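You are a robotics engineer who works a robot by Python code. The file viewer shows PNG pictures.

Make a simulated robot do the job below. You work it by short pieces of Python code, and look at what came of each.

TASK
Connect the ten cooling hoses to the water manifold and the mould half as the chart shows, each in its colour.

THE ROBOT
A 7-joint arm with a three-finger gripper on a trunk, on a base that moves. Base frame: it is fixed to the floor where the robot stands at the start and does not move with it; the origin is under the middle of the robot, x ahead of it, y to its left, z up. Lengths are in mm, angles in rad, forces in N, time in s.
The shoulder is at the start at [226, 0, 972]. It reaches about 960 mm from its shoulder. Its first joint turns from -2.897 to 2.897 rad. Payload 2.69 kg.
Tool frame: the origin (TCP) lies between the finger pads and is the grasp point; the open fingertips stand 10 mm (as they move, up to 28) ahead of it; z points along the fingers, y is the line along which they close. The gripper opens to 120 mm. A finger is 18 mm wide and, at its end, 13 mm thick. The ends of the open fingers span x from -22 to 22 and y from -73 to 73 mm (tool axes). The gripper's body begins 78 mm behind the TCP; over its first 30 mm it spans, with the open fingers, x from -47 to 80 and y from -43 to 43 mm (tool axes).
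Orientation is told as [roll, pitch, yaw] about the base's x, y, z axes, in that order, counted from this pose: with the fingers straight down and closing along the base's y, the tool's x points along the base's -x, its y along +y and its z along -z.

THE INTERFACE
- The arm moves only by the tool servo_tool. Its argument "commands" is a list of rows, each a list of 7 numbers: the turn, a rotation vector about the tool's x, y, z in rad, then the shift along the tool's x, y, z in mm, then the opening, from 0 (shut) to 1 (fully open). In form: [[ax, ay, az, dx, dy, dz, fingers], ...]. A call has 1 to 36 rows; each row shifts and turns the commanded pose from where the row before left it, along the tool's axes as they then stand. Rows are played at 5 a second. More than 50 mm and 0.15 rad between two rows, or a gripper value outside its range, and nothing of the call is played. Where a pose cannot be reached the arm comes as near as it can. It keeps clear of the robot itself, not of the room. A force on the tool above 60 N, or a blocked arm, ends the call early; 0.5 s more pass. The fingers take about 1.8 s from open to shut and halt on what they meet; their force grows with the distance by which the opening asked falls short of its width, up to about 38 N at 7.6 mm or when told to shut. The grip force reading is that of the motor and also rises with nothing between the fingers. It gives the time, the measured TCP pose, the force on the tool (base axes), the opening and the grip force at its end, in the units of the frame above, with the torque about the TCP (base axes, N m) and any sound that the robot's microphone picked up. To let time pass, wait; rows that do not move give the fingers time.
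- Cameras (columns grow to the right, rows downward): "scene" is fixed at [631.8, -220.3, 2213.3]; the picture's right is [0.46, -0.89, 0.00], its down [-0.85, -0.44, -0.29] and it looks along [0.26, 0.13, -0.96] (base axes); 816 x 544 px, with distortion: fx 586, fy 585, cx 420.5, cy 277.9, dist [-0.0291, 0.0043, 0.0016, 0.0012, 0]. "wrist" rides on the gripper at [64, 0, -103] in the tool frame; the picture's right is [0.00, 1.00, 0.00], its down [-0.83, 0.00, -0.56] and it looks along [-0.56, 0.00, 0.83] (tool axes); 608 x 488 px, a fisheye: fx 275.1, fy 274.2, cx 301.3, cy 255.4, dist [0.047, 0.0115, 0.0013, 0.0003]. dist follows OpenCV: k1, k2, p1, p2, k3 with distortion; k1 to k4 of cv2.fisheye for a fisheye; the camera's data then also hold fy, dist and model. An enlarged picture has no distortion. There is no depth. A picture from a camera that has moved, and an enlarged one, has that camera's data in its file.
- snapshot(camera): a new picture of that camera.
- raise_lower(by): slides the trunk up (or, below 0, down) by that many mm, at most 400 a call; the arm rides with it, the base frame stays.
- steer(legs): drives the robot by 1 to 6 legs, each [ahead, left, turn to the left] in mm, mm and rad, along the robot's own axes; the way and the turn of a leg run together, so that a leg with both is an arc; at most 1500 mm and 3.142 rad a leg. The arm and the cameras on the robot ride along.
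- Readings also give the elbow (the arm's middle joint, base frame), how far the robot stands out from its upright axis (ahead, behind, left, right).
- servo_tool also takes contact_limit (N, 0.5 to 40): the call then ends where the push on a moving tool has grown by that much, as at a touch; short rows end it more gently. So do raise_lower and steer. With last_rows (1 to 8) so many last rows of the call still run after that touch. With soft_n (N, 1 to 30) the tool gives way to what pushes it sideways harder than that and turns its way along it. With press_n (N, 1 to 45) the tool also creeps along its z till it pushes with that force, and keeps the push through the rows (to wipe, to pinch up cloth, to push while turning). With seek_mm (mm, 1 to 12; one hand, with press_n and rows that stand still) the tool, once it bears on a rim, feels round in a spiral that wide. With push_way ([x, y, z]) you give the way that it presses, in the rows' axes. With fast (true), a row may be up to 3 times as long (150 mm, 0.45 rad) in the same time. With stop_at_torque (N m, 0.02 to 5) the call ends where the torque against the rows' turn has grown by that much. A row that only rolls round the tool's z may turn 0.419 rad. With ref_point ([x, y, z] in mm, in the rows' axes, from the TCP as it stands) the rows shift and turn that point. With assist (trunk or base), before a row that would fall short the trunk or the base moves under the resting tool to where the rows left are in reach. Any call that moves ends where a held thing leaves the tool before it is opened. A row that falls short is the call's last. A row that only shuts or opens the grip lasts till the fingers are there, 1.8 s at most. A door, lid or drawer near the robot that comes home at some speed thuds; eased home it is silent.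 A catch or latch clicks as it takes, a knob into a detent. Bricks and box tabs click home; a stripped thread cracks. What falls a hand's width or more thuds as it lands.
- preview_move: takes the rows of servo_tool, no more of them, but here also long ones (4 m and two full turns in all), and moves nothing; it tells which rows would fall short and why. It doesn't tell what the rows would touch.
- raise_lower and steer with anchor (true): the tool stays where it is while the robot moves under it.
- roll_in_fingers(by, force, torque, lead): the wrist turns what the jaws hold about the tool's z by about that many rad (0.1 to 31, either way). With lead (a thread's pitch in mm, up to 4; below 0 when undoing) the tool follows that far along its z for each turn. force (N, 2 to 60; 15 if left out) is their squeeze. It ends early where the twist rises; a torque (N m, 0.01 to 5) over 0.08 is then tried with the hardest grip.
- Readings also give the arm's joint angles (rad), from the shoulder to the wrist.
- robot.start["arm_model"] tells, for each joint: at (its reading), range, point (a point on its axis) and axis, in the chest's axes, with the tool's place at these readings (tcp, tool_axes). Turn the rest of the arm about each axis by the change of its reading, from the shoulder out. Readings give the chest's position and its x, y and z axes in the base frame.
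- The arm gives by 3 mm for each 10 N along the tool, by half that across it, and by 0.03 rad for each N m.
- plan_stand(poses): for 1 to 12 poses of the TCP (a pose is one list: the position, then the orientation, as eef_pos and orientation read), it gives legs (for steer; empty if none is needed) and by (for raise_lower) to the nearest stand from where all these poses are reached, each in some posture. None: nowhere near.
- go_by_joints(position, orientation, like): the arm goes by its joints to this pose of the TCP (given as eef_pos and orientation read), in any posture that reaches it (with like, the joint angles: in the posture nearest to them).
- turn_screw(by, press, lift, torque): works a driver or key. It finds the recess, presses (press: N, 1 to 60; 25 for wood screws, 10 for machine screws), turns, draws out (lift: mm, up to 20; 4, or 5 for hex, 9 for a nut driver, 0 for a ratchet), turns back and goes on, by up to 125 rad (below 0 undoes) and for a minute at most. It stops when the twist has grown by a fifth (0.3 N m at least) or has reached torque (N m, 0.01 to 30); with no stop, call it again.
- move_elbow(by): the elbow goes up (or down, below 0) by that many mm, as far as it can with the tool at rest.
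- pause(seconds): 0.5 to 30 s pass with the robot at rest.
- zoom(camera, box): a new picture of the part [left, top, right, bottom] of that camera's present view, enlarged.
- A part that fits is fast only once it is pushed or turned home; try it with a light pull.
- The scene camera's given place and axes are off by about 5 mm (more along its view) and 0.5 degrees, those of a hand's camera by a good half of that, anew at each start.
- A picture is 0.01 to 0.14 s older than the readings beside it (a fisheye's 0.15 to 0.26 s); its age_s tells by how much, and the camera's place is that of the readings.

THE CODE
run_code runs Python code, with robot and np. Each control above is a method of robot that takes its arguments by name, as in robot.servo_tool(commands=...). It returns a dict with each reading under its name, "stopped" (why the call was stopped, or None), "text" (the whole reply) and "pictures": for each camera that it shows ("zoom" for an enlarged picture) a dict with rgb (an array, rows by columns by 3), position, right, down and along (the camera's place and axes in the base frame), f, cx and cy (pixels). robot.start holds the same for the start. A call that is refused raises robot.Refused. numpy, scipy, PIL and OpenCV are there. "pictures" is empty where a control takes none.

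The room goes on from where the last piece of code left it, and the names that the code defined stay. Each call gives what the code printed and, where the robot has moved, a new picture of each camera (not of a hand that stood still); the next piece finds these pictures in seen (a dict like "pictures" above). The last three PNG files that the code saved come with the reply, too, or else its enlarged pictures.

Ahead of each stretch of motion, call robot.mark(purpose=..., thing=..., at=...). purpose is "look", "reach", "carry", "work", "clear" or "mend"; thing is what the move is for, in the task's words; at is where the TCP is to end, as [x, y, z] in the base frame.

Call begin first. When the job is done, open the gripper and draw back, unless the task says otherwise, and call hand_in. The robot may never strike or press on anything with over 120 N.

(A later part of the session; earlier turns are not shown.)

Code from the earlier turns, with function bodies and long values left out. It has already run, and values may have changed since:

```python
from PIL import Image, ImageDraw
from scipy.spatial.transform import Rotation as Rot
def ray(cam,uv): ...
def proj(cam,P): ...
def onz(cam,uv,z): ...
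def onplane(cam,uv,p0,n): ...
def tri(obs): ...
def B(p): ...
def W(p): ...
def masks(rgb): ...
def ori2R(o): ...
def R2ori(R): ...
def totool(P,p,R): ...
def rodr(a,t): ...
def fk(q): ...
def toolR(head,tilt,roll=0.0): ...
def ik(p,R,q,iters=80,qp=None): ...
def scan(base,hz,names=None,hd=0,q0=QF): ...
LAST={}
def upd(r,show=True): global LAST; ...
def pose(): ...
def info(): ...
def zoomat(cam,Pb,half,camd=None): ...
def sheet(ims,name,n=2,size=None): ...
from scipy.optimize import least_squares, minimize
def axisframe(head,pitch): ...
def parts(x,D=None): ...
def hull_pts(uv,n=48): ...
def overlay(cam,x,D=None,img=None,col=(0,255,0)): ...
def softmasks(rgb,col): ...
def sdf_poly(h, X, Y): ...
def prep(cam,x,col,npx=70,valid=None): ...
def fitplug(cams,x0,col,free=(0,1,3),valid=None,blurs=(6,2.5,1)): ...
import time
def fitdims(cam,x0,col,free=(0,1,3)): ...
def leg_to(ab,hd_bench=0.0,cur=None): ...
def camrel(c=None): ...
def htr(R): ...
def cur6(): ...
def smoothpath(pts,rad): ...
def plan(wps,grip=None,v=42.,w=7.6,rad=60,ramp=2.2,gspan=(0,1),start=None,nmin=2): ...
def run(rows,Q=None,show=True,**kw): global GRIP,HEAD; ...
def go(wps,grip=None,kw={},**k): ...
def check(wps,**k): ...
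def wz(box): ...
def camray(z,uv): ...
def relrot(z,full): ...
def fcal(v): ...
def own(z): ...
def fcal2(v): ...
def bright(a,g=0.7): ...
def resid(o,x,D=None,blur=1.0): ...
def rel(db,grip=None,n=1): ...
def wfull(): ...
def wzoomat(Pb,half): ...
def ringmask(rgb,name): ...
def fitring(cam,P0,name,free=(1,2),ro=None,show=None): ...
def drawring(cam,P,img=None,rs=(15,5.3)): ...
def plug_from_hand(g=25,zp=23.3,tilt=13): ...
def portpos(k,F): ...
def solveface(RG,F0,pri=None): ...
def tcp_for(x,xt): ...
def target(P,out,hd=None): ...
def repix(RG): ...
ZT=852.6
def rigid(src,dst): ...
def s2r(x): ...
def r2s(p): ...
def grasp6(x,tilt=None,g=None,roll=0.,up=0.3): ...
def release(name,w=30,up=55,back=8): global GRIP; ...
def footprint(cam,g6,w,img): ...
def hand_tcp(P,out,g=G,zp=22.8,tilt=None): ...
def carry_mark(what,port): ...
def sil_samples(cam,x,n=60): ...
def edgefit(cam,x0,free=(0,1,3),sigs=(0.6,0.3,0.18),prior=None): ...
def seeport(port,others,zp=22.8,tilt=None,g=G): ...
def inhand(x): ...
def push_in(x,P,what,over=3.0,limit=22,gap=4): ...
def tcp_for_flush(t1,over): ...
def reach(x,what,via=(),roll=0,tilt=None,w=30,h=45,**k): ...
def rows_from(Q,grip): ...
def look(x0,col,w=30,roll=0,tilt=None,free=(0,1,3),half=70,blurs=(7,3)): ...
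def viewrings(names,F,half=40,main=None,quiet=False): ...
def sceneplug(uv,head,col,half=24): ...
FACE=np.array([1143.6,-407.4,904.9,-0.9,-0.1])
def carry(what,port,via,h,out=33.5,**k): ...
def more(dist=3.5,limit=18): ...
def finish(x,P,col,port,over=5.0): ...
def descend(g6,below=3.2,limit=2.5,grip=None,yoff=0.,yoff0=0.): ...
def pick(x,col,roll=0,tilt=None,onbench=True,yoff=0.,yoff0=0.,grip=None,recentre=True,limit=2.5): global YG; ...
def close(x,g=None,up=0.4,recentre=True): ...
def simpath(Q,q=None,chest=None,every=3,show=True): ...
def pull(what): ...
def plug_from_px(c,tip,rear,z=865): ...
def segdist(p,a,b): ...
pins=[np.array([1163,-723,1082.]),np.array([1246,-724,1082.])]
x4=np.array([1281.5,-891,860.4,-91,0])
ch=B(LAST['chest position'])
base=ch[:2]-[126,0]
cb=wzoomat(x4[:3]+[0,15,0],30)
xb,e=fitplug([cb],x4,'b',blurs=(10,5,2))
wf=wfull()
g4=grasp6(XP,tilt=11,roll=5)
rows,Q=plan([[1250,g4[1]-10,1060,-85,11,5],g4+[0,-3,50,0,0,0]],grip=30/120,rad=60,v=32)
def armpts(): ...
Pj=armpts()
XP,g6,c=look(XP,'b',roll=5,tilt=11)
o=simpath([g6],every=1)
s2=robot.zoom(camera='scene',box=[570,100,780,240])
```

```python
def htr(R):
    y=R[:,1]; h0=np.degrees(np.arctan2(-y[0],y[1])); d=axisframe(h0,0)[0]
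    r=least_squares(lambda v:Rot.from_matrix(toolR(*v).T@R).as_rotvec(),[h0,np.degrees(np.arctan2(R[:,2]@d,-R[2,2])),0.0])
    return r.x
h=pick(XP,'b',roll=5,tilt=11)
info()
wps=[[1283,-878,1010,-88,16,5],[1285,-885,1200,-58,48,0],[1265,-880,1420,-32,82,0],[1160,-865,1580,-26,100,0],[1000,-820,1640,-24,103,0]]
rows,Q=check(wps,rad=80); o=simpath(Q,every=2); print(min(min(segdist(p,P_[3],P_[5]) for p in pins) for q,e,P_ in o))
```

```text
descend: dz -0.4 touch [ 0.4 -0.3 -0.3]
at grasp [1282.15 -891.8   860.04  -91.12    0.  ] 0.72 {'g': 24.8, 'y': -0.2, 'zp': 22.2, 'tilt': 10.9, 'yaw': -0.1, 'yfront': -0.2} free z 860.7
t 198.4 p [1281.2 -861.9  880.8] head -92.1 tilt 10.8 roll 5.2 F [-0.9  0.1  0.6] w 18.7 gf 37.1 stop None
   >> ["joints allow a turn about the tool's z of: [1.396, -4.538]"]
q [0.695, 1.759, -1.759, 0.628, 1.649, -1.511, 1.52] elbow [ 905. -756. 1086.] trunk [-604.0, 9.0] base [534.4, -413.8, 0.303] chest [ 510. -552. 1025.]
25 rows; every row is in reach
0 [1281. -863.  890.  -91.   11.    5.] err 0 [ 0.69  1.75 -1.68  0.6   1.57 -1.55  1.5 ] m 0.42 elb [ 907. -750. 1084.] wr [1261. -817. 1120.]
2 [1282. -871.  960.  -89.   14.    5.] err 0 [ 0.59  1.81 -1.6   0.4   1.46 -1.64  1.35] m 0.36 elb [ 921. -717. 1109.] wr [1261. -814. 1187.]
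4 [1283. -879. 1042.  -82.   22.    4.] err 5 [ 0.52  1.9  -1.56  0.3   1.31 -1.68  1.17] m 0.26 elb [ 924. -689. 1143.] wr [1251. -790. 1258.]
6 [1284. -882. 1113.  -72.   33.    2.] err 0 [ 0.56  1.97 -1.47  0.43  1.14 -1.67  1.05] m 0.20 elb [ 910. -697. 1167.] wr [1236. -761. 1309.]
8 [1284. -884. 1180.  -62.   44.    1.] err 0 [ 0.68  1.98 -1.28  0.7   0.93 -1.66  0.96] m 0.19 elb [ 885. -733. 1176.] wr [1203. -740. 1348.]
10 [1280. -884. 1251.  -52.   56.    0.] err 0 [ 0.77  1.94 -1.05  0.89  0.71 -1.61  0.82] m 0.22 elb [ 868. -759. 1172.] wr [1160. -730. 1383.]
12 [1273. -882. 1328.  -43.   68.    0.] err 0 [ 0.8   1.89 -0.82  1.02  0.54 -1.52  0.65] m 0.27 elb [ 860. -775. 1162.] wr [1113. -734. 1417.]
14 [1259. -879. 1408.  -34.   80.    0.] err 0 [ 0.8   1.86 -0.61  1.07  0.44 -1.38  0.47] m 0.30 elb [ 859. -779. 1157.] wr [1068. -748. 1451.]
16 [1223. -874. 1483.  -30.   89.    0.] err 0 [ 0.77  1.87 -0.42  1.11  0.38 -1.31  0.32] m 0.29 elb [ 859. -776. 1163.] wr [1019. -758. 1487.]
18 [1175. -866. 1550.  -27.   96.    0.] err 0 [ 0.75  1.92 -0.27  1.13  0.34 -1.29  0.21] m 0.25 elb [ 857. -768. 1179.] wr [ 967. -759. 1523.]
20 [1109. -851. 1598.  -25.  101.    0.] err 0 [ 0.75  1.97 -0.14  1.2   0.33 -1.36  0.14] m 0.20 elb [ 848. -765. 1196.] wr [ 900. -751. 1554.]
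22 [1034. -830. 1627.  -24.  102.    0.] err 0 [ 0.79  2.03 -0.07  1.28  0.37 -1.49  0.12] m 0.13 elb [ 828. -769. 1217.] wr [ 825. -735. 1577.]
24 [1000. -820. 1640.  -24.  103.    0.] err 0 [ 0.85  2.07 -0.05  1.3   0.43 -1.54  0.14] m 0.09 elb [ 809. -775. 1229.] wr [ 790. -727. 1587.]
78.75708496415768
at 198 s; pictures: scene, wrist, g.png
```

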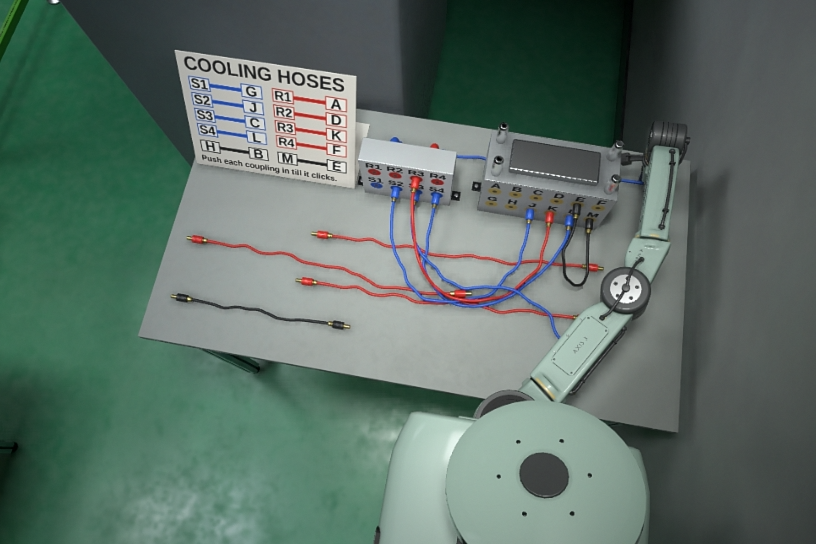

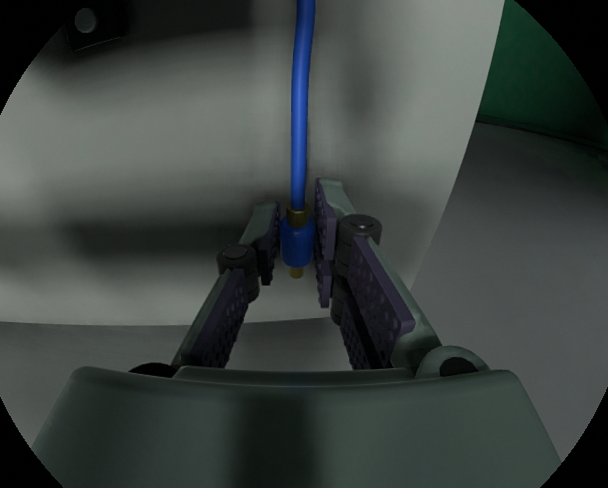

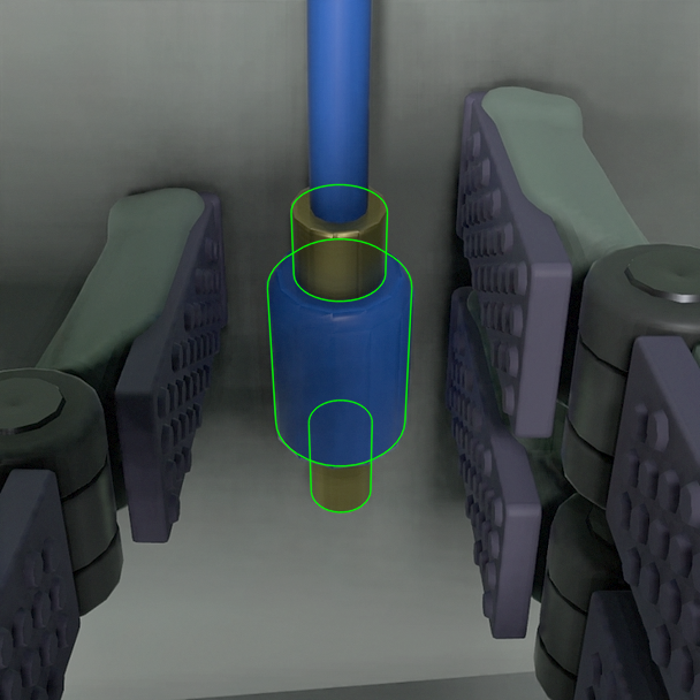

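```python
def oriU(head,pitch,spin,inh):
    """plug tip direction (head,pitch), tool spun about the plug's axis; inh = lean of the grasp"""
    R=toolR(head,inh+pitch); u=axisframe(head,pitch)[0]; o=htr(rodr(u,np.radians(spin))@R); return o
wps=[np.r_[1283,-878,1000,oriU(-91,6,11,11)],np.r_[1287,-885,1200,oriU(-91,38,32,11)],np.r_[1280,-885,1440,oriU(-91,72,54,11)]]
print(np.array(wps).round())
rows,Q=check(wps,rad=80,v=36); o=simpath(Q,every=3)
if max(e for q,e,_ in o)<3:
    robot.mark(purpose='carry',thing='blue cooling hose, out from behind the mould and to port S1',at=W(hand_tcp(portpos('S1',FACE),0)[:3]).tolist())
    run(rows,Q); info()
    s2=robot.zoom(camera='scene',box=[520,20,816,240]); Image.fromarray(s2['pictures']['zoom']['rgb']).save('s2.png')
```

```text
[[1283. -878. 1000.  -90.   17.   11.]
 [1287. -885. 1200.  -70.   54.   25.]
 [1280. -885. 1440.  -38.   90.   14.]]
18 rows; every row is in reach
0 [1281. -863.  889.  -91.   11.    6.] err 0 [ 0.7   1.74 -1.68  0.62  1.57 -1.54  1.51] m 0.42 elb [ 905. -754. 1084.] wr [1260. -817. 1119.]
3 [1283. -874.  983.  -89.   18.   10.] err 0 [ 0.73  1.83 -1.53  0.69  1.4  -1.6   1.51] m 0.33 elb [ 892. -759. 1119.] wr [1241. -803. 1204.]
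6 [1285. -881. 1089.  -81.   33.   17.] err 0 [ 0.8   1.89 -1.37  0.88  1.13 -1.61  1.52] m 0.27 elb [ 870. -773. 1147.] wr [1207. -762. 1277.]
9 [1286. -884. 1194.  -70.   52.   22.] err 0 [ 0.84  1.89 -1.16  1.03  0.77 -1.6   1.44] m 0.28 elb [ 860. -782. 1150.] wr [1171. -729. 1328.]
12 [1284. -885. 1301.  -57.   69.   20.] err 0 [ 0.8   1.87 -0.93  1.06  0.46 -1.52  1.17] m 0.30 elb [ 866. -776. 1150.] wr [1139. -717. 1380.]
15 [1281. -885. 1408.  -43.   85.   16.] err 0 [ 0.74  1.84 -0.67  1.03  0.24 -1.31  0.86] m 0.32 elb [ 875. -765. 1149.] wr [1105. -730. 1426.]
17 [1280. -885. 1440.  -38.   90.   14.] err 0 [ 0.69  1.83 -0.53  1.01  0.15 -1.22  0.72] m 0.34 elb [ 885. -754. 1145.] wr [1096. -739. 1439.]
t 202.5 p [1278.4 -882.4 1442. ] head -129.1 tilt 75.9 roll 14.1 F [ 0.5 -0.6 -0.8] w 18.7 gf 37.8 stop None
   >> ["joints allow a turn about the tool's z of: [3.142, -4.014]"]
q [0.855, 1.96, -0.864, 1.025, 0.449, -1.173, 0.939] elbow [ 842. -780. 1186.] trunk [-604.0, 9.0] base [534.4, -413.8, 0.303] chest [ 511. -552. 1027.]
at 202 s; pictures: scene, wrist, s2.png
```

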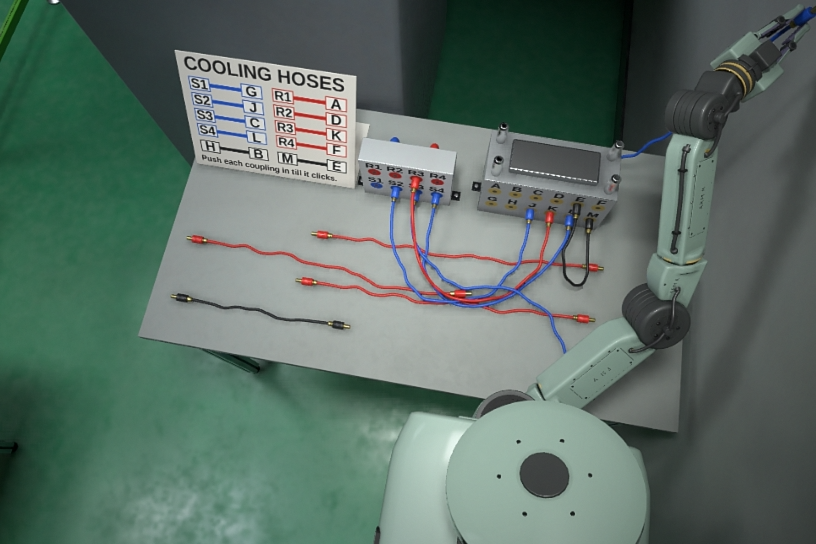

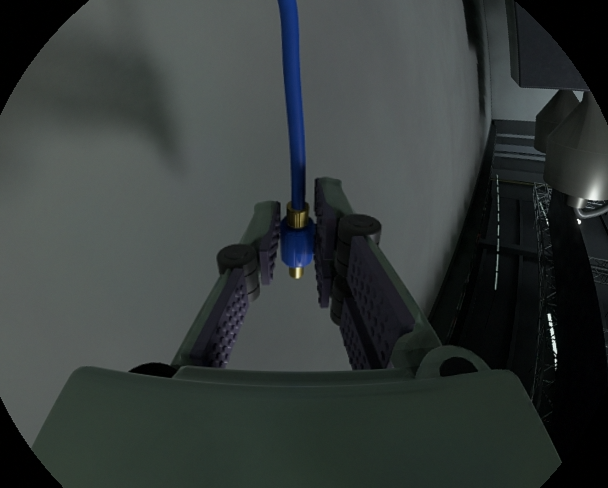

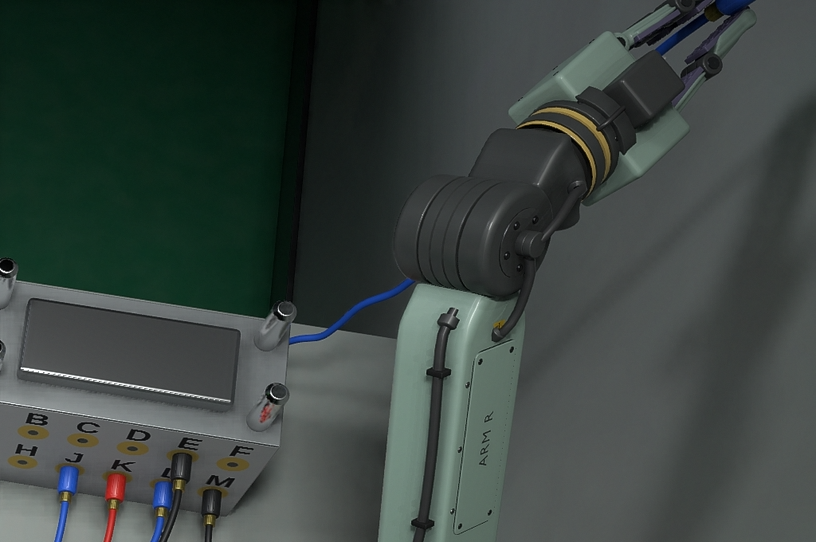

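```python
def upd(r,show=True):
    global LAST
    LAST=r
    if show:
        p,R=pose(); o=htr(R)
        print('t %.1f'%r['time_s'],'p',p.round(1),'htr',o.round(1),'F',B(r['wrist_force']).round(1),'w',r['gripper_width'],'gf',r['grasp_force'],'stop',r['stopped'],[l for l in r['text'].split('\n') if l.startswith(('heard','mean force','the tool went'))])
    return r
wps=[[1255,-880,1545,-30,98,4],[1130,-870,1600,-26,101,0],[960,-800,1635,-22,101,0]]
rows,Q=check(wps,rad=70,v=26,ramp=3); o=simpath(Q,every=3)
if max(e for q,e,_ in o)<3:
    run(rows,Q); info()
    s2=robot.zoom(camera='scene',box=[520,100,816,340]); Image.fromarray(s2['pictures']['zoom']['rgb']).save('s2.png')
```

```text
20 rows; every row is in reach
0 [1277. -882. 1446.  -38.   90.   14.] err 0 [ 0.8   1.91 -0.73  1.02  0.34 -1.19  0.84] m 0.26 elb [ 859. -773. 1170.] wr [1092. -737. 1444.]
3 [1263. -881. 1501.  -34.   95.    8.] err 0 [ 0.67  1.91 -0.45  0.93  0.2  -1.13  0.51] m 0.26 elb [ 878. -746. 1175.] wr [1069. -749. 1482.]
6 [1218. -877. 1558.  -29.   99.    3.] err 0 [ 0.63  1.94 -0.23  0.94  0.18 -1.14  0.22] m 0.22 elb [ 876. -736. 1190.] wr [1015. -762. 1523.]
9 [1151. -869. 1589.  -27.  100.    1.] err 0 [ 0.64  1.95 -0.09  1.08  0.2  -1.27  0.08] m 0.21 elb [ 869. -742. 1194.] wr [ 945. -765. 1547.]
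12 [1083. -850. 1609.  -25.  101.    0.] err 0 [ 0.69  1.98 -0.03  1.22  0.25 -1.43  0.04] m 0.18 elb [ 856. -751. 1203.] wr [ 873. -753. 1565.]
15 [1016. -823. 1623.  -23.  101.    0.] err 0 [ 0.78  2.04 -0.02  1.32  0.37 -1.57  0.1 ] m 0.13 elb [ 829. -767. 1220.] wr [ 804. -732. 1579.]
18 [ 964. -802. 1634.  -22.  101.    0.] err 0 [ 0.96  2.09 -0.06  1.37  0.58 -1.62  0.22] m 0.07 elb [ 780. -793. 1237.] wr [ 750. -715. 1589.]
19 [ 960. -800. 1635.  -22.  101.    0.] err 0 [ 1.01  2.1  -0.08  1.38  0.64 -1.61  0.26] m 0.06 elb [ 768. -799. 1239.] wr [ 746. -713. 1590.]
t 207.1 p [ 960.7 -798.9 1632.7] htr [-22.5 101.2   0. ] F [ 0.6 -0.1 -1.2] w 18.7 gf 37.4 stop None []
q [1.189, 2.114, -0.18, 1.396, 0.812, -1.508, 0.386] elbow [ 728. -820. 1243.] trunk [-604.0, 9.0] base [534.4, -413.8, 0.303] chest [ 511. -552. 1027.]
at 207 s; pictures: scene, wrist, s2.png
```

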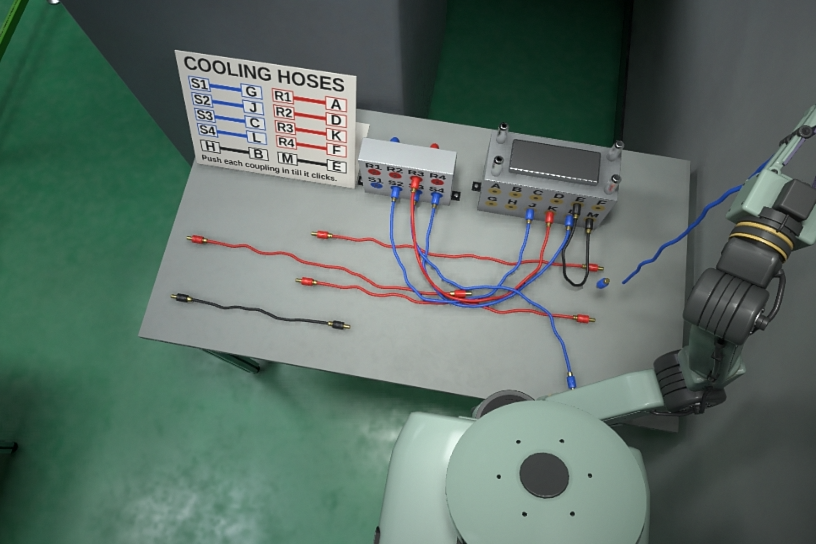

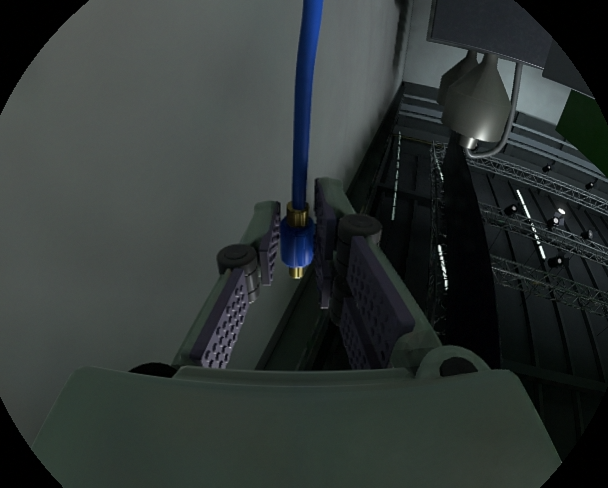

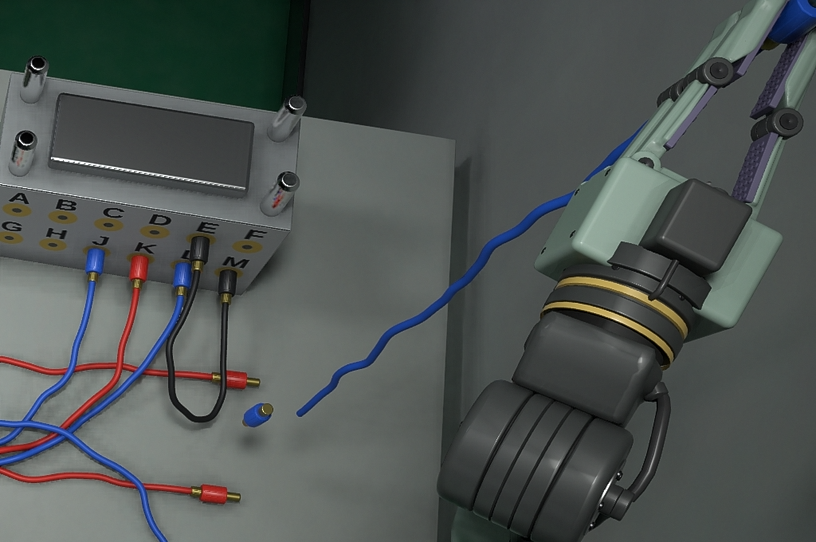

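```python
ims=[]
for i in range(6):
    r=robot.zoom(camera='scene',box=[540,220,690,340]); ims.append(r['pictures']['zoom']['rgb']); print(r.get('time_s'),r['text'][:80]); time.sleep(0.15)
sheet(ims,'o.png',3,(500,400))
```

```text
None 4.49 times; it has an f, cx and cy of its own
None 4.49 times; it has an f, cx and cy of its own
None 4.49 times; it has an f, cx and cy of its own
None 4.49 times; it has an f, cx and cy of its own
None 4.49 times; it has an f, cx and cy of its own
None 4.49 times; it has an f, cx and cy of its own
at 211 s; pictures: o.png
```

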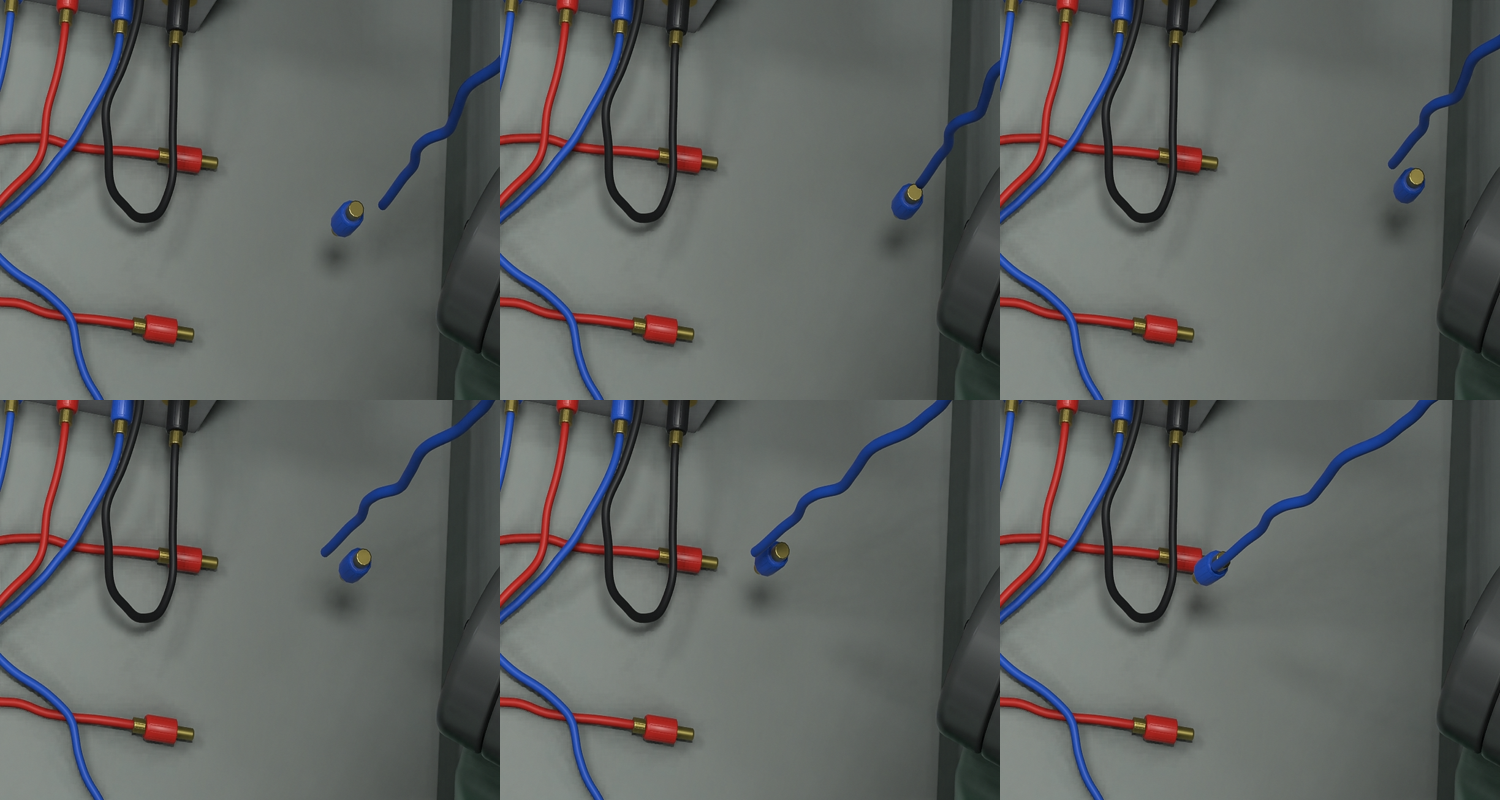

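```python
ch=B(LAST['chest position']); base=ch[:2]-[126,0]
upd(robot.steer(legs=[[float(293-base[0]),float(-380-base[1]),0.0]])); info()
wps=[[800,-630,1620,-12,100,0],[768,-630,1545,-5,98,0],[775,-500,1485,22,82,0],[800,-300,1340,38,56,0],[900,-200,1150,25,30,0],[1020,-188,1000,3,11,0],hand_tcp(portpos('S1',FACE),33.5,tilt=10.9,zp=22.4)]
rows,Q=check(wps,rad=70,v=36); o=simpath(Q,every=3)
ims=[]
for i in range(6):
    r=robot.zoom(camera='scene',box=[440,220,650,400]); ims.append(r['pictures']['zoom']['rgb']); time.sleep(0.15)
sheet(ims,'o.png',3,(500,430))
```

```text
t 218.0 p [ 870.5 -626.5 1632.8] htr [-22.3 101.3  -0. ] F [-1.2  1.  -0.1] w 18.7 gf 37.7 stop None []
q [1.093, 2.101, -0.129, 1.393, 0.717, -1.564, 0.323] elbow [ 660. -636. 1238.] trunk [-604.0, 9.0] base [398.9, -273.5, 0.301] chest [ 420. -380. 1027.]
32 rows; every row is in reach
0 [ 863. -627. 1631.  -21.  101.   -0.] err 0 [ 1.12  2.1  -0.12  1.4   0.76 -1.56  0.33] m 0.07 elb [ 651. -643. 1238.] wr [ 647. -543. 1586.]
3 [ 785. -630. 1585.   -9.   99.   -0.] err 0 [ 1.43  1.97 -0.02  1.55  1.25 -1.51  0.37] m 0.19 elb [ 563. -695. 1200.] wr [ 555. -595. 1548.]
6 [ 772. -564. 1515.    9.   90.    0.] err 0 [ 1.58  1.88 -0.05  1.67  1.71 -1.46  0.4 ] m 0.28 elb [ 520. -712. 1172.] wr [ 539. -600. 1515.]
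9 [ 779. -473. 1464.   24.   78.    0.] err 0 [ 1.52  1.91 -0.1   1.73  1.97 -1.49  0.43] m 0.25 elb [ 539. -707. 1180.] wr [ 568. -565. 1511.]
12 [ 789. -387. 1403.   31.   67.    0.] err 0 [ 1.41  1.95 -0.16  1.85  2.06 -1.53  0.53] m 0.22 elb [ 576. -697. 1192.] wr [ 603. -499. 1494.]
15 [ 805. -307. 1337.   36.   56.    0.] err 0 [ 1.21  2.   -0.28  1.95  2.06 -1.58  0.66] m 0.17 elb [ 640. -671. 1206.] wr [ 647. -422. 1468.]
18 [ 845. -255. 1255.   32.   44.    0.] err 0 [ 0.99  2.01 -0.49  2.03  1.95 -1.66  0.85] m 0.16 elb [ 706. -633. 1207.] wr [ 706. -343. 1423.]
21 [ 891. -213. 1170.   26.   33.    0.] err 0 [ 0.78  1.99 -0.77  2.03  1.84 -1.72  1.  ] m 0.18 elb [ 765. -587. 1196.] wr [ 776. -269. 1368.]
24 [ 951. -195. 1086.   16.   22.    0.] err 0 [ 0.63  1.95 -1.05  1.91  1.76 -1.73  1.11] m 0.22 elb [ 803. -550. 1175.] wr [ 867. -218. 1304.]
27 [1017. -190. 1004.    5.   13.    0.] err 0 [ 0.52  1.89 -1.3   1.71  1.72 -1.69  1.16] m 0.28 elb [ 832. -519. 1147.] wr [ 965. -194. 1234.]
30 [1079. -191.  933.   -1.   11.    0.] err 0 [ 0.44  1.8  -1.45  1.55  1.63 -1.61  1.13] m 0.36 elb [ 851. -498. 1113.] wr [1034. -191. 1164.]
31 [1084. -191.  927.   -1.   11.    0.] err 0 [ 0.44  1.79 -1.46  1.53  1.62 -1.6   1.12] m 0.37 elb [ 852. -497. 1109.] wr [1039. -191. 1158.]
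at 219 s; pictures: scene, wrist, o.png
```

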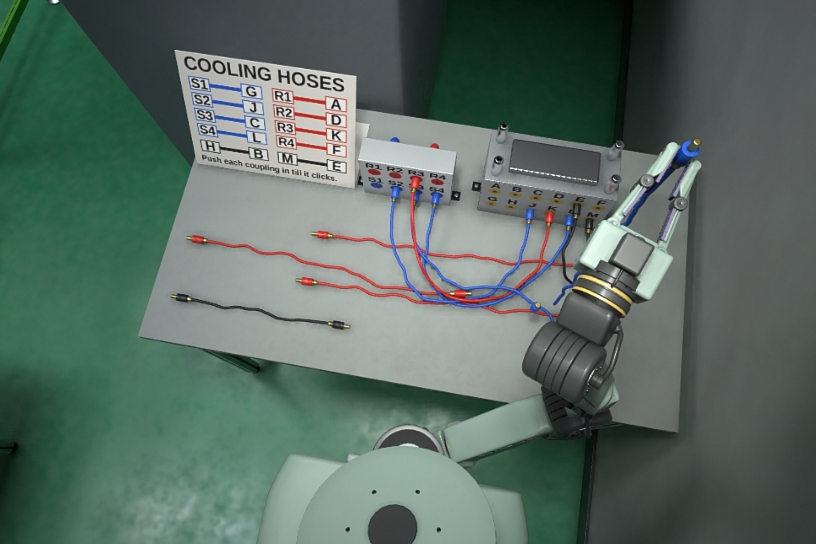

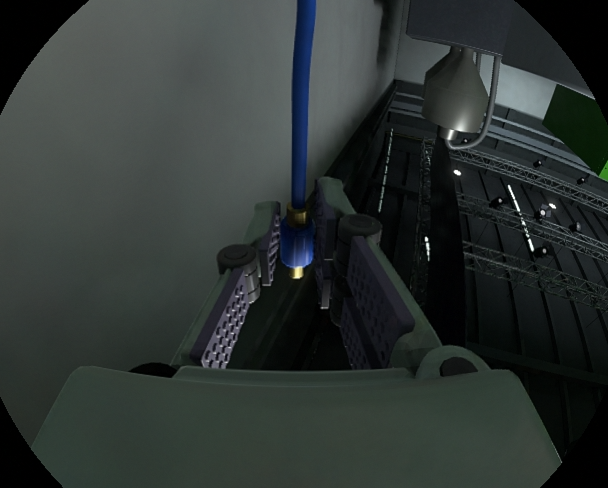

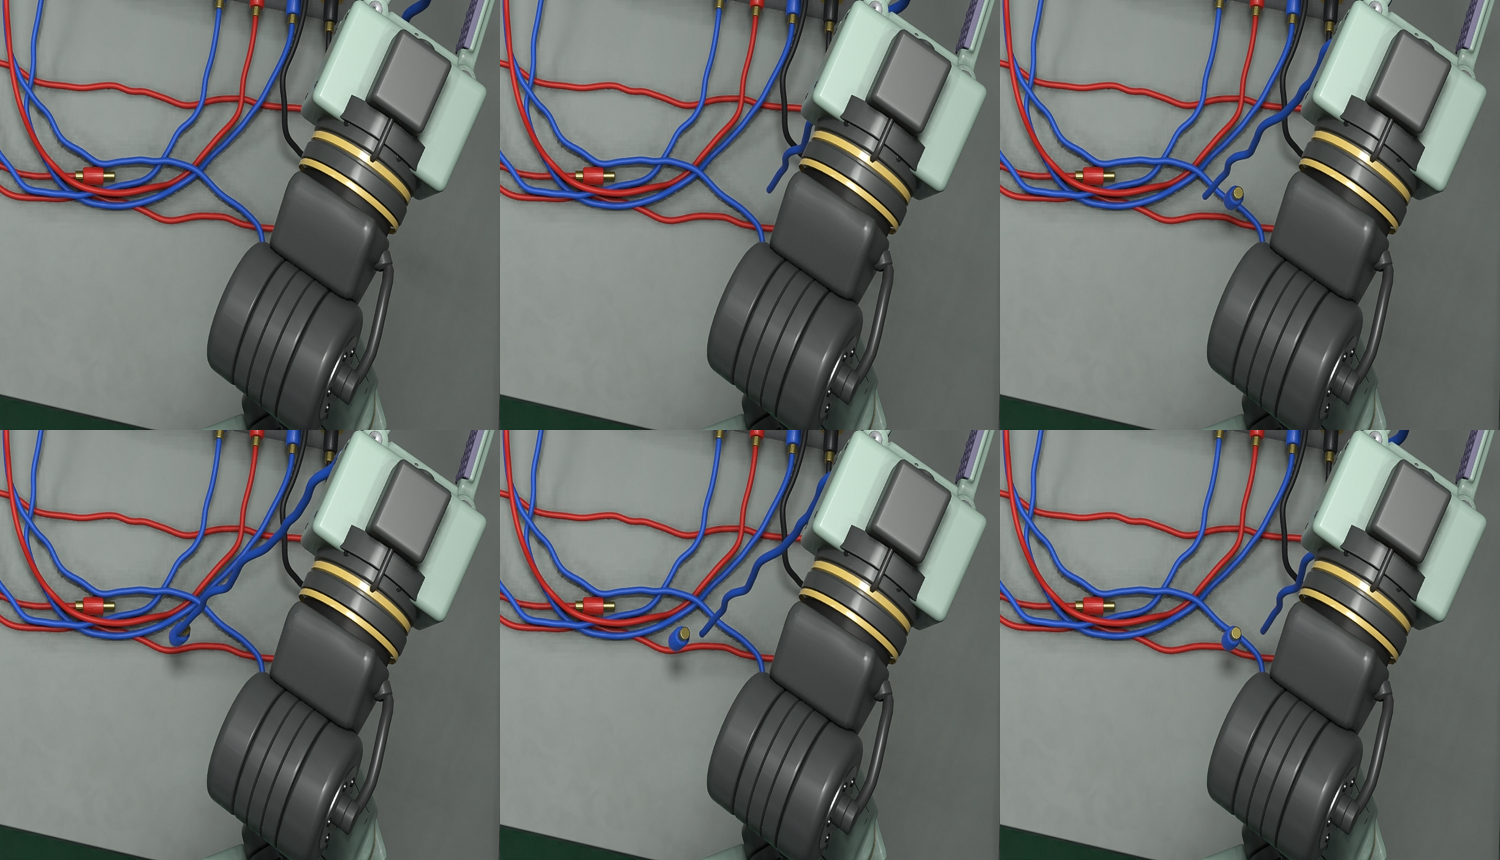

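```python
upd(robot.pause(seconds=6))
t=hand_tcp(portpos('S1',FACE),33.5,tilt=10.9,zp=22.4)
rowsA,QA=plan([[775,-615,1615,-10,100,0],[768,-612,1545,-5,98,0],[772,-540,1512,12,88,0]],rad=45,v=16,ramp=3)
rowsB,QB=plan([[780,-440,1450,26,74,0],[802,-295,1335,38,56,0],[900,-200,1150,25,30,0],[1020,-188,1000,3,11,0],t],rad=70,v=38,start=QA[-1])
print(len(rowsA),len(rowsB),robot.preview_move(commands=(rowsA+rowsB)[:36])['text'])
run(rowsA,QA)
s2=robot.zoom(camera='scene',box=[440,260,650,400]); Image.fromarray(s2['pictures']['zoom']['rgb']).save('s2.png')
```

```text
t 228.7 p [ 870.2 -626.3 1632.8] htr [-22.2 101.3  -0.1] F [-0.2 -0.4 -0.8] w 18.7 gf 37.6 stop None ['mean force: [-0.05, 0.0, -0.78]']
18 24 every row is in reach
t 232.9 p [ 771.8 -539.2 1513.1] htr [11.9 87.8 -0.1] F [ 0.5 -0.3 -0.2] w 19.0 gf 37.7 stop None []
at 233 s; pictures: scene, wrist, s2.png
```

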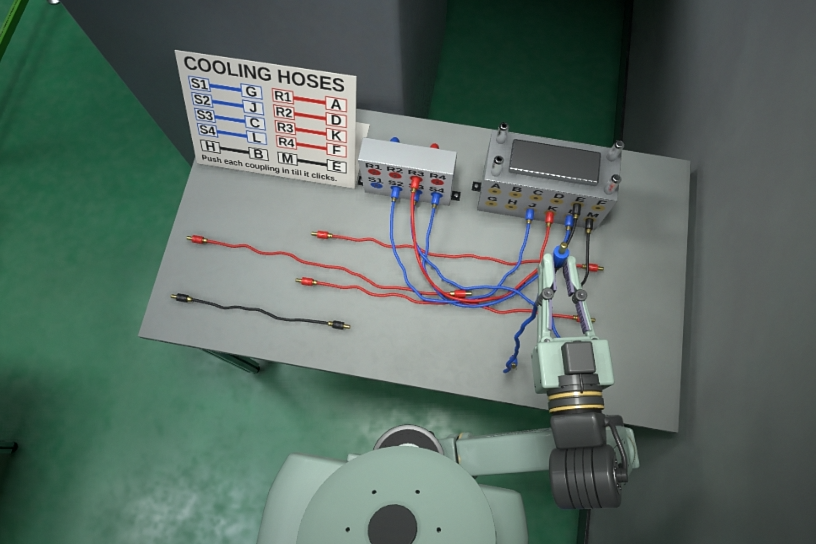

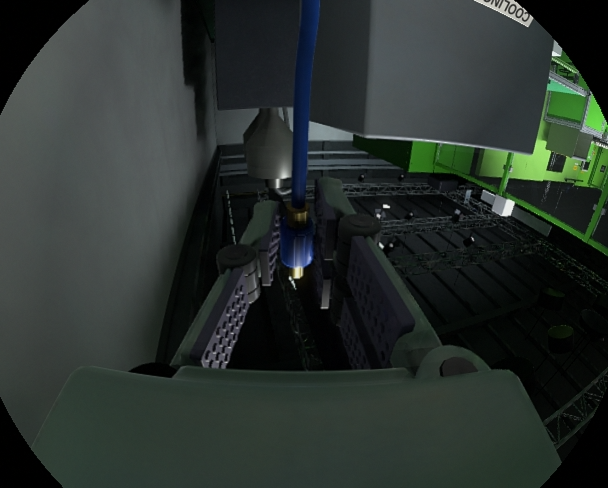

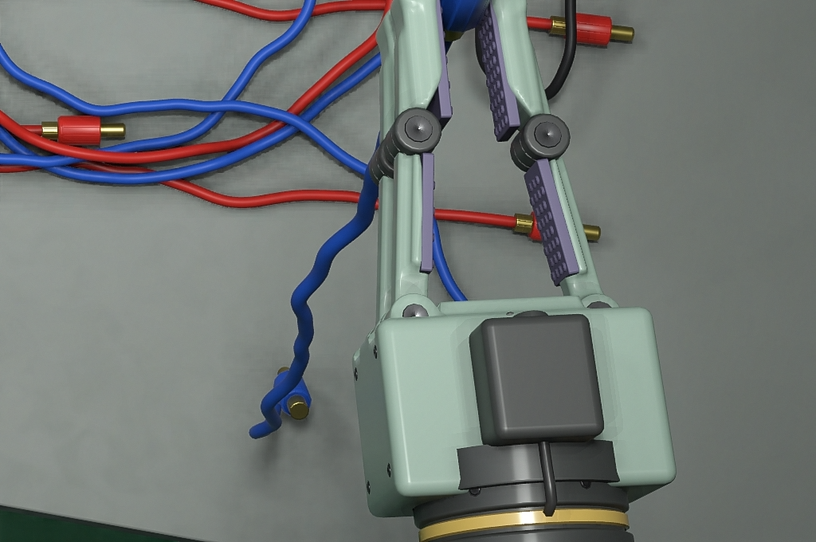

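```python
rows,Q=check([[795,-400,1455,26,74,0],[835,-245,1335,36,56,0],[930,-165,1150,22,30,0],[1025,-186,1000,3,11,0],t],rad=70,v=38)
run(rows,Q); info()
P,x,Fn,cv=seeport('S1',['G','H','A','R4'],tilt=h['tilt'],zp=22.4)
```

```text
25 rows; every row is in reach
t 239.9 p [1085.2 -190.8  927.6] htr [-1.  10.8 -0.1] F [ 0.4  1.2 -1. ] w 18.9 gf 38.1 stop None []
q [0.424, 1.785, -1.456, 1.518, 1.611, -1.614, 1.119] elbow [ 856. -495. 1108.] trunk [-604.0, 9.0] base [398.7, -273.3, 0.301] chest [ 420. -380. 1027.]
 S1(r15.01 n97) G(r15.80 n72) H(r15.00 n0) A(r15.00 n0) R4(r15.20 n96)
face [1142.58 -407.8   904.78   -1.02   -0.03] res 0.20
plug [1115.45 -192.14  905.57   -2.62   -0.07] 0.70 {'g': 26.1, 'y': -0.0, 'zp': 22.4, 'tilt': 10.9, 'yaw': -1.6, 'yfront': -0.7}
free [1114.45 -192.05  906.71   -2.59    0.33] 0.72 {'g': 25.3, 'y': 0.0, 'zp': 21.4, 'tilt': 10.5, 'yaw': -1.6, 'yfront': -0.7}
port [1146.39 -192.82  904.7 ] port-plug [30.94 -0.68 -0.86]
at 240 s; pictures: scene, wrist, c.png
```

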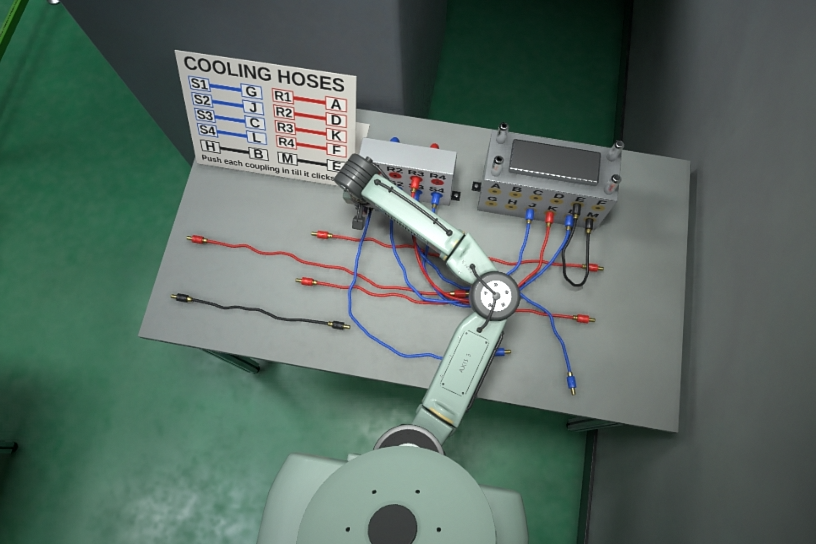

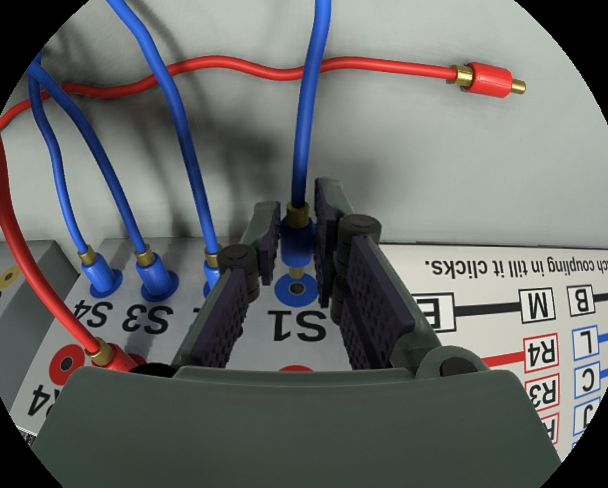

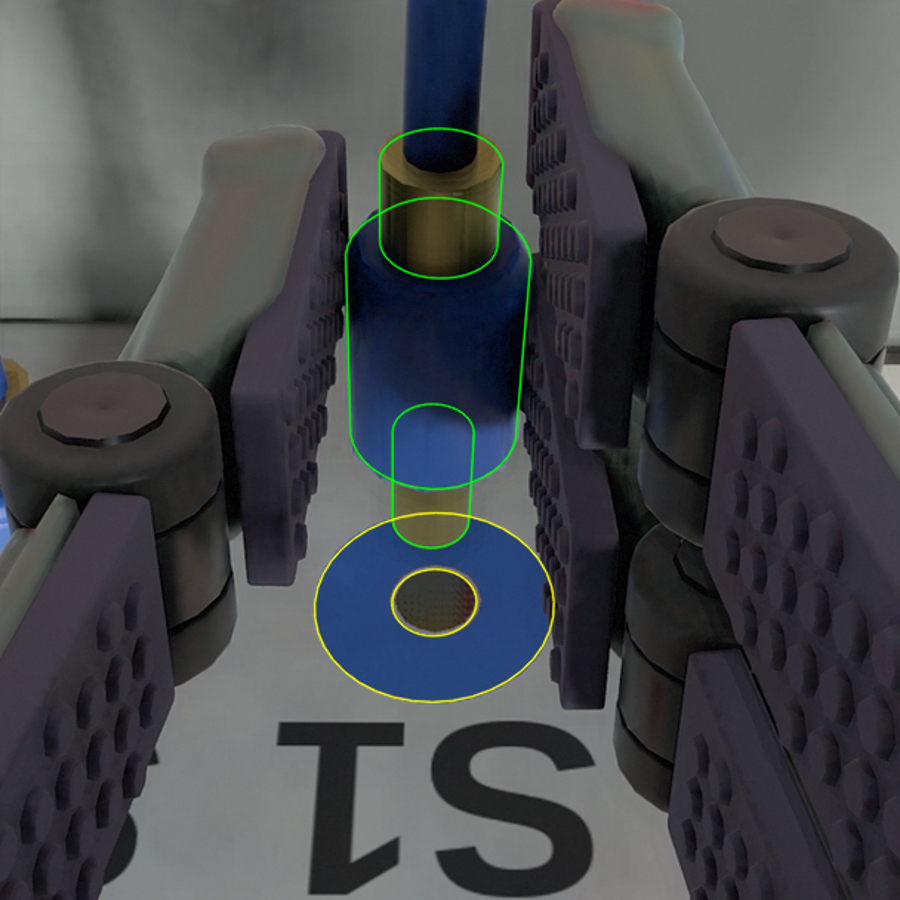

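```python
if finish(x,P,'b','S1'):
    seen['scene']=robot.snapshot(camera='scene')['pictures']['scene']
    s=zoomat('scene',B(onz(seen['scene'],(497,352),865)),30,camd=seen['scene']); Image.fromarray(s['rgb']).save('s2.png'); SS=s
```

```text
t 242.7 p [1115.9 -190.6  927.1] htr [ 1.1 10.3  0.1] F [-16.5  -0.7   1.4] w 19.4 gf 37.7 stop None ['heard: snap']
short of flush by [ 0.2 -1.9 -0.4] torque [-0.04  0.33 -0.1 ]
pull 10.2 mm: force 8.7 N, moved 0.4 mm HOLDS None []
at 244 s; pictures: scene, wrist, in.png, s2.png
```

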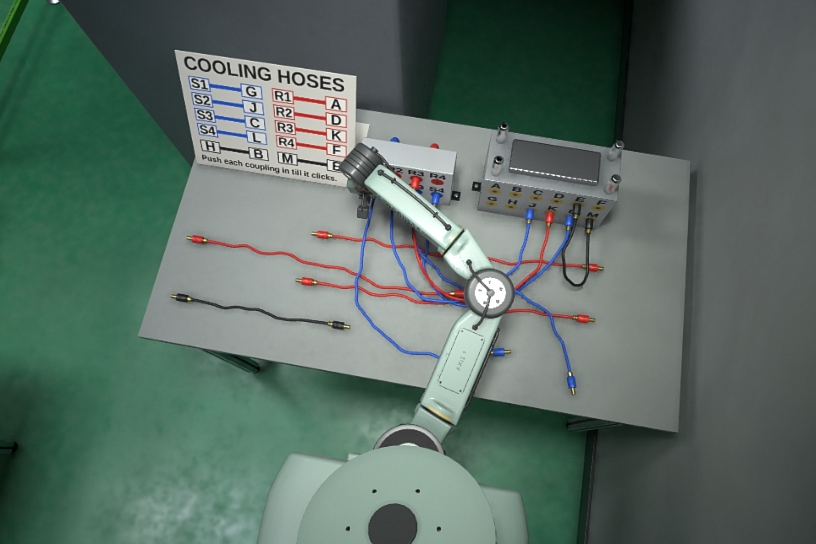

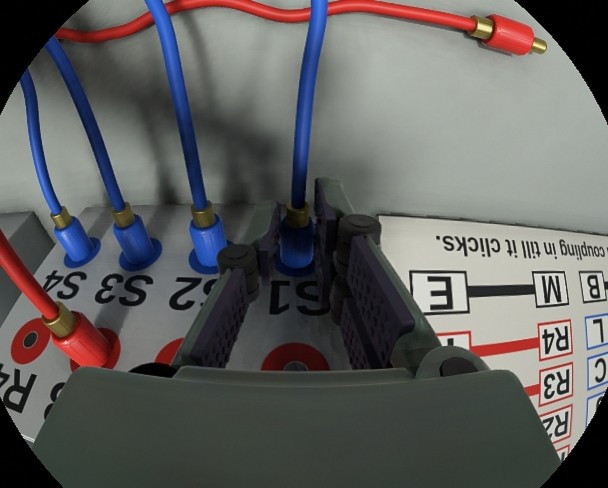

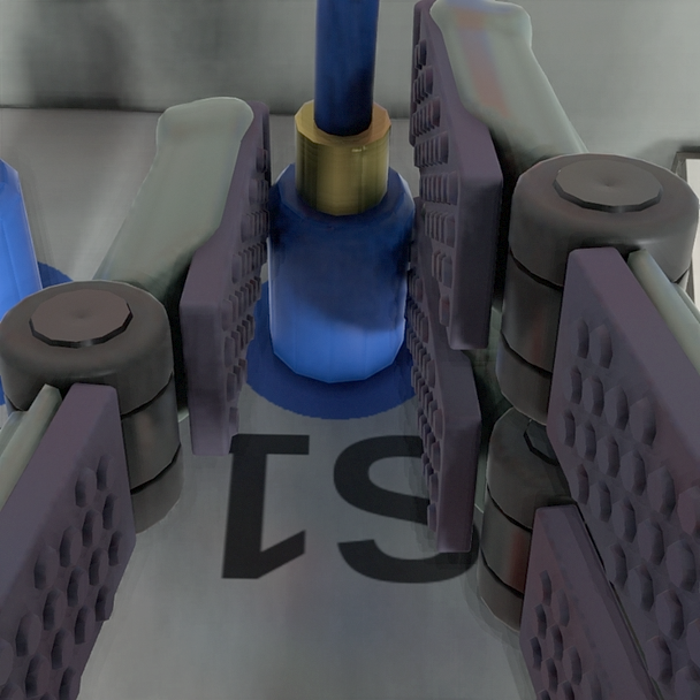

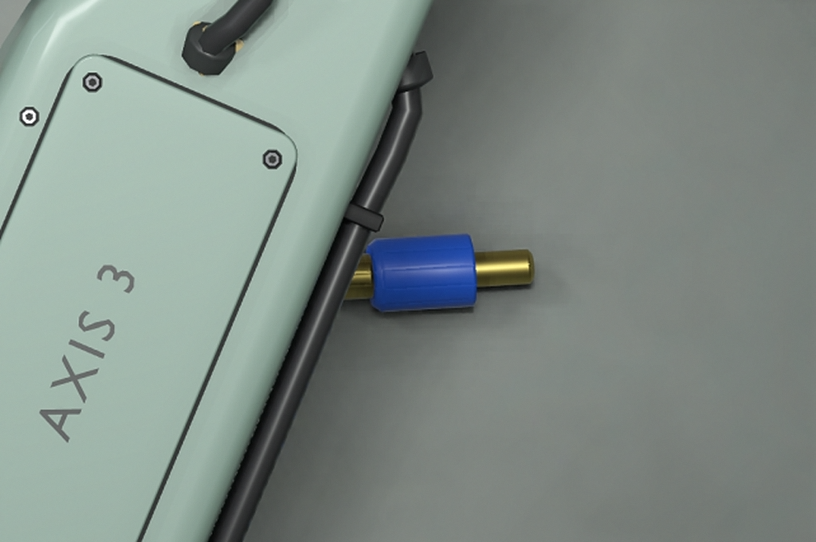

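```python
XP=plug_from_px(SS,(535,267),(340,278))
release('blue coupling in S1',back=20,up=70)
if reach(XP,'fourth blue cooling hose, other coupling',via=[[1000,-230,1060,-10,12,0],[810,-500,1000,-72,12,0]],rad=90):
    XP,g6,c=look(XP,'b')
```

```text
scene plug [ 794.68 -551.69  865.    -76.61    0.  ] 0.89 -> robot [ 794.46 -553.34  860.4   -77.64    0.  ]
t 245.9 p [1092.2 -193.5  996.4] htr [ 0.7 11.2  0.2] F [-0.6  0.1  0.7] w 29.6 gf 0.1 stop None []
t 249.5 p [ 787.5 -522.8  929. ] htr [-77.6  11.9  -0.1] F [0.3 0.2 0.1] w 29.6 gf 0.0 stop None []
q [1.665, 1.833, -1.178, 2.47, 1.869, -1.723, 2.199] elbow [ 518. -727. 1132.] trunk [-603.0, 10.0] base [398.7, -273.3, 0.301] chest [ 419. -381. 1027.]
plug [ 795.15 -555.69  860.4   -77.69    0.  ] 0.75 | all free [ 795.18 -555.73  860.43  -77.69    0.28] 0.72 | vs guess [ 0.69 -2.35  0.   -0.05  0.  ]
at 249 s; pictures: scene, wrist, s.png, c.png
```

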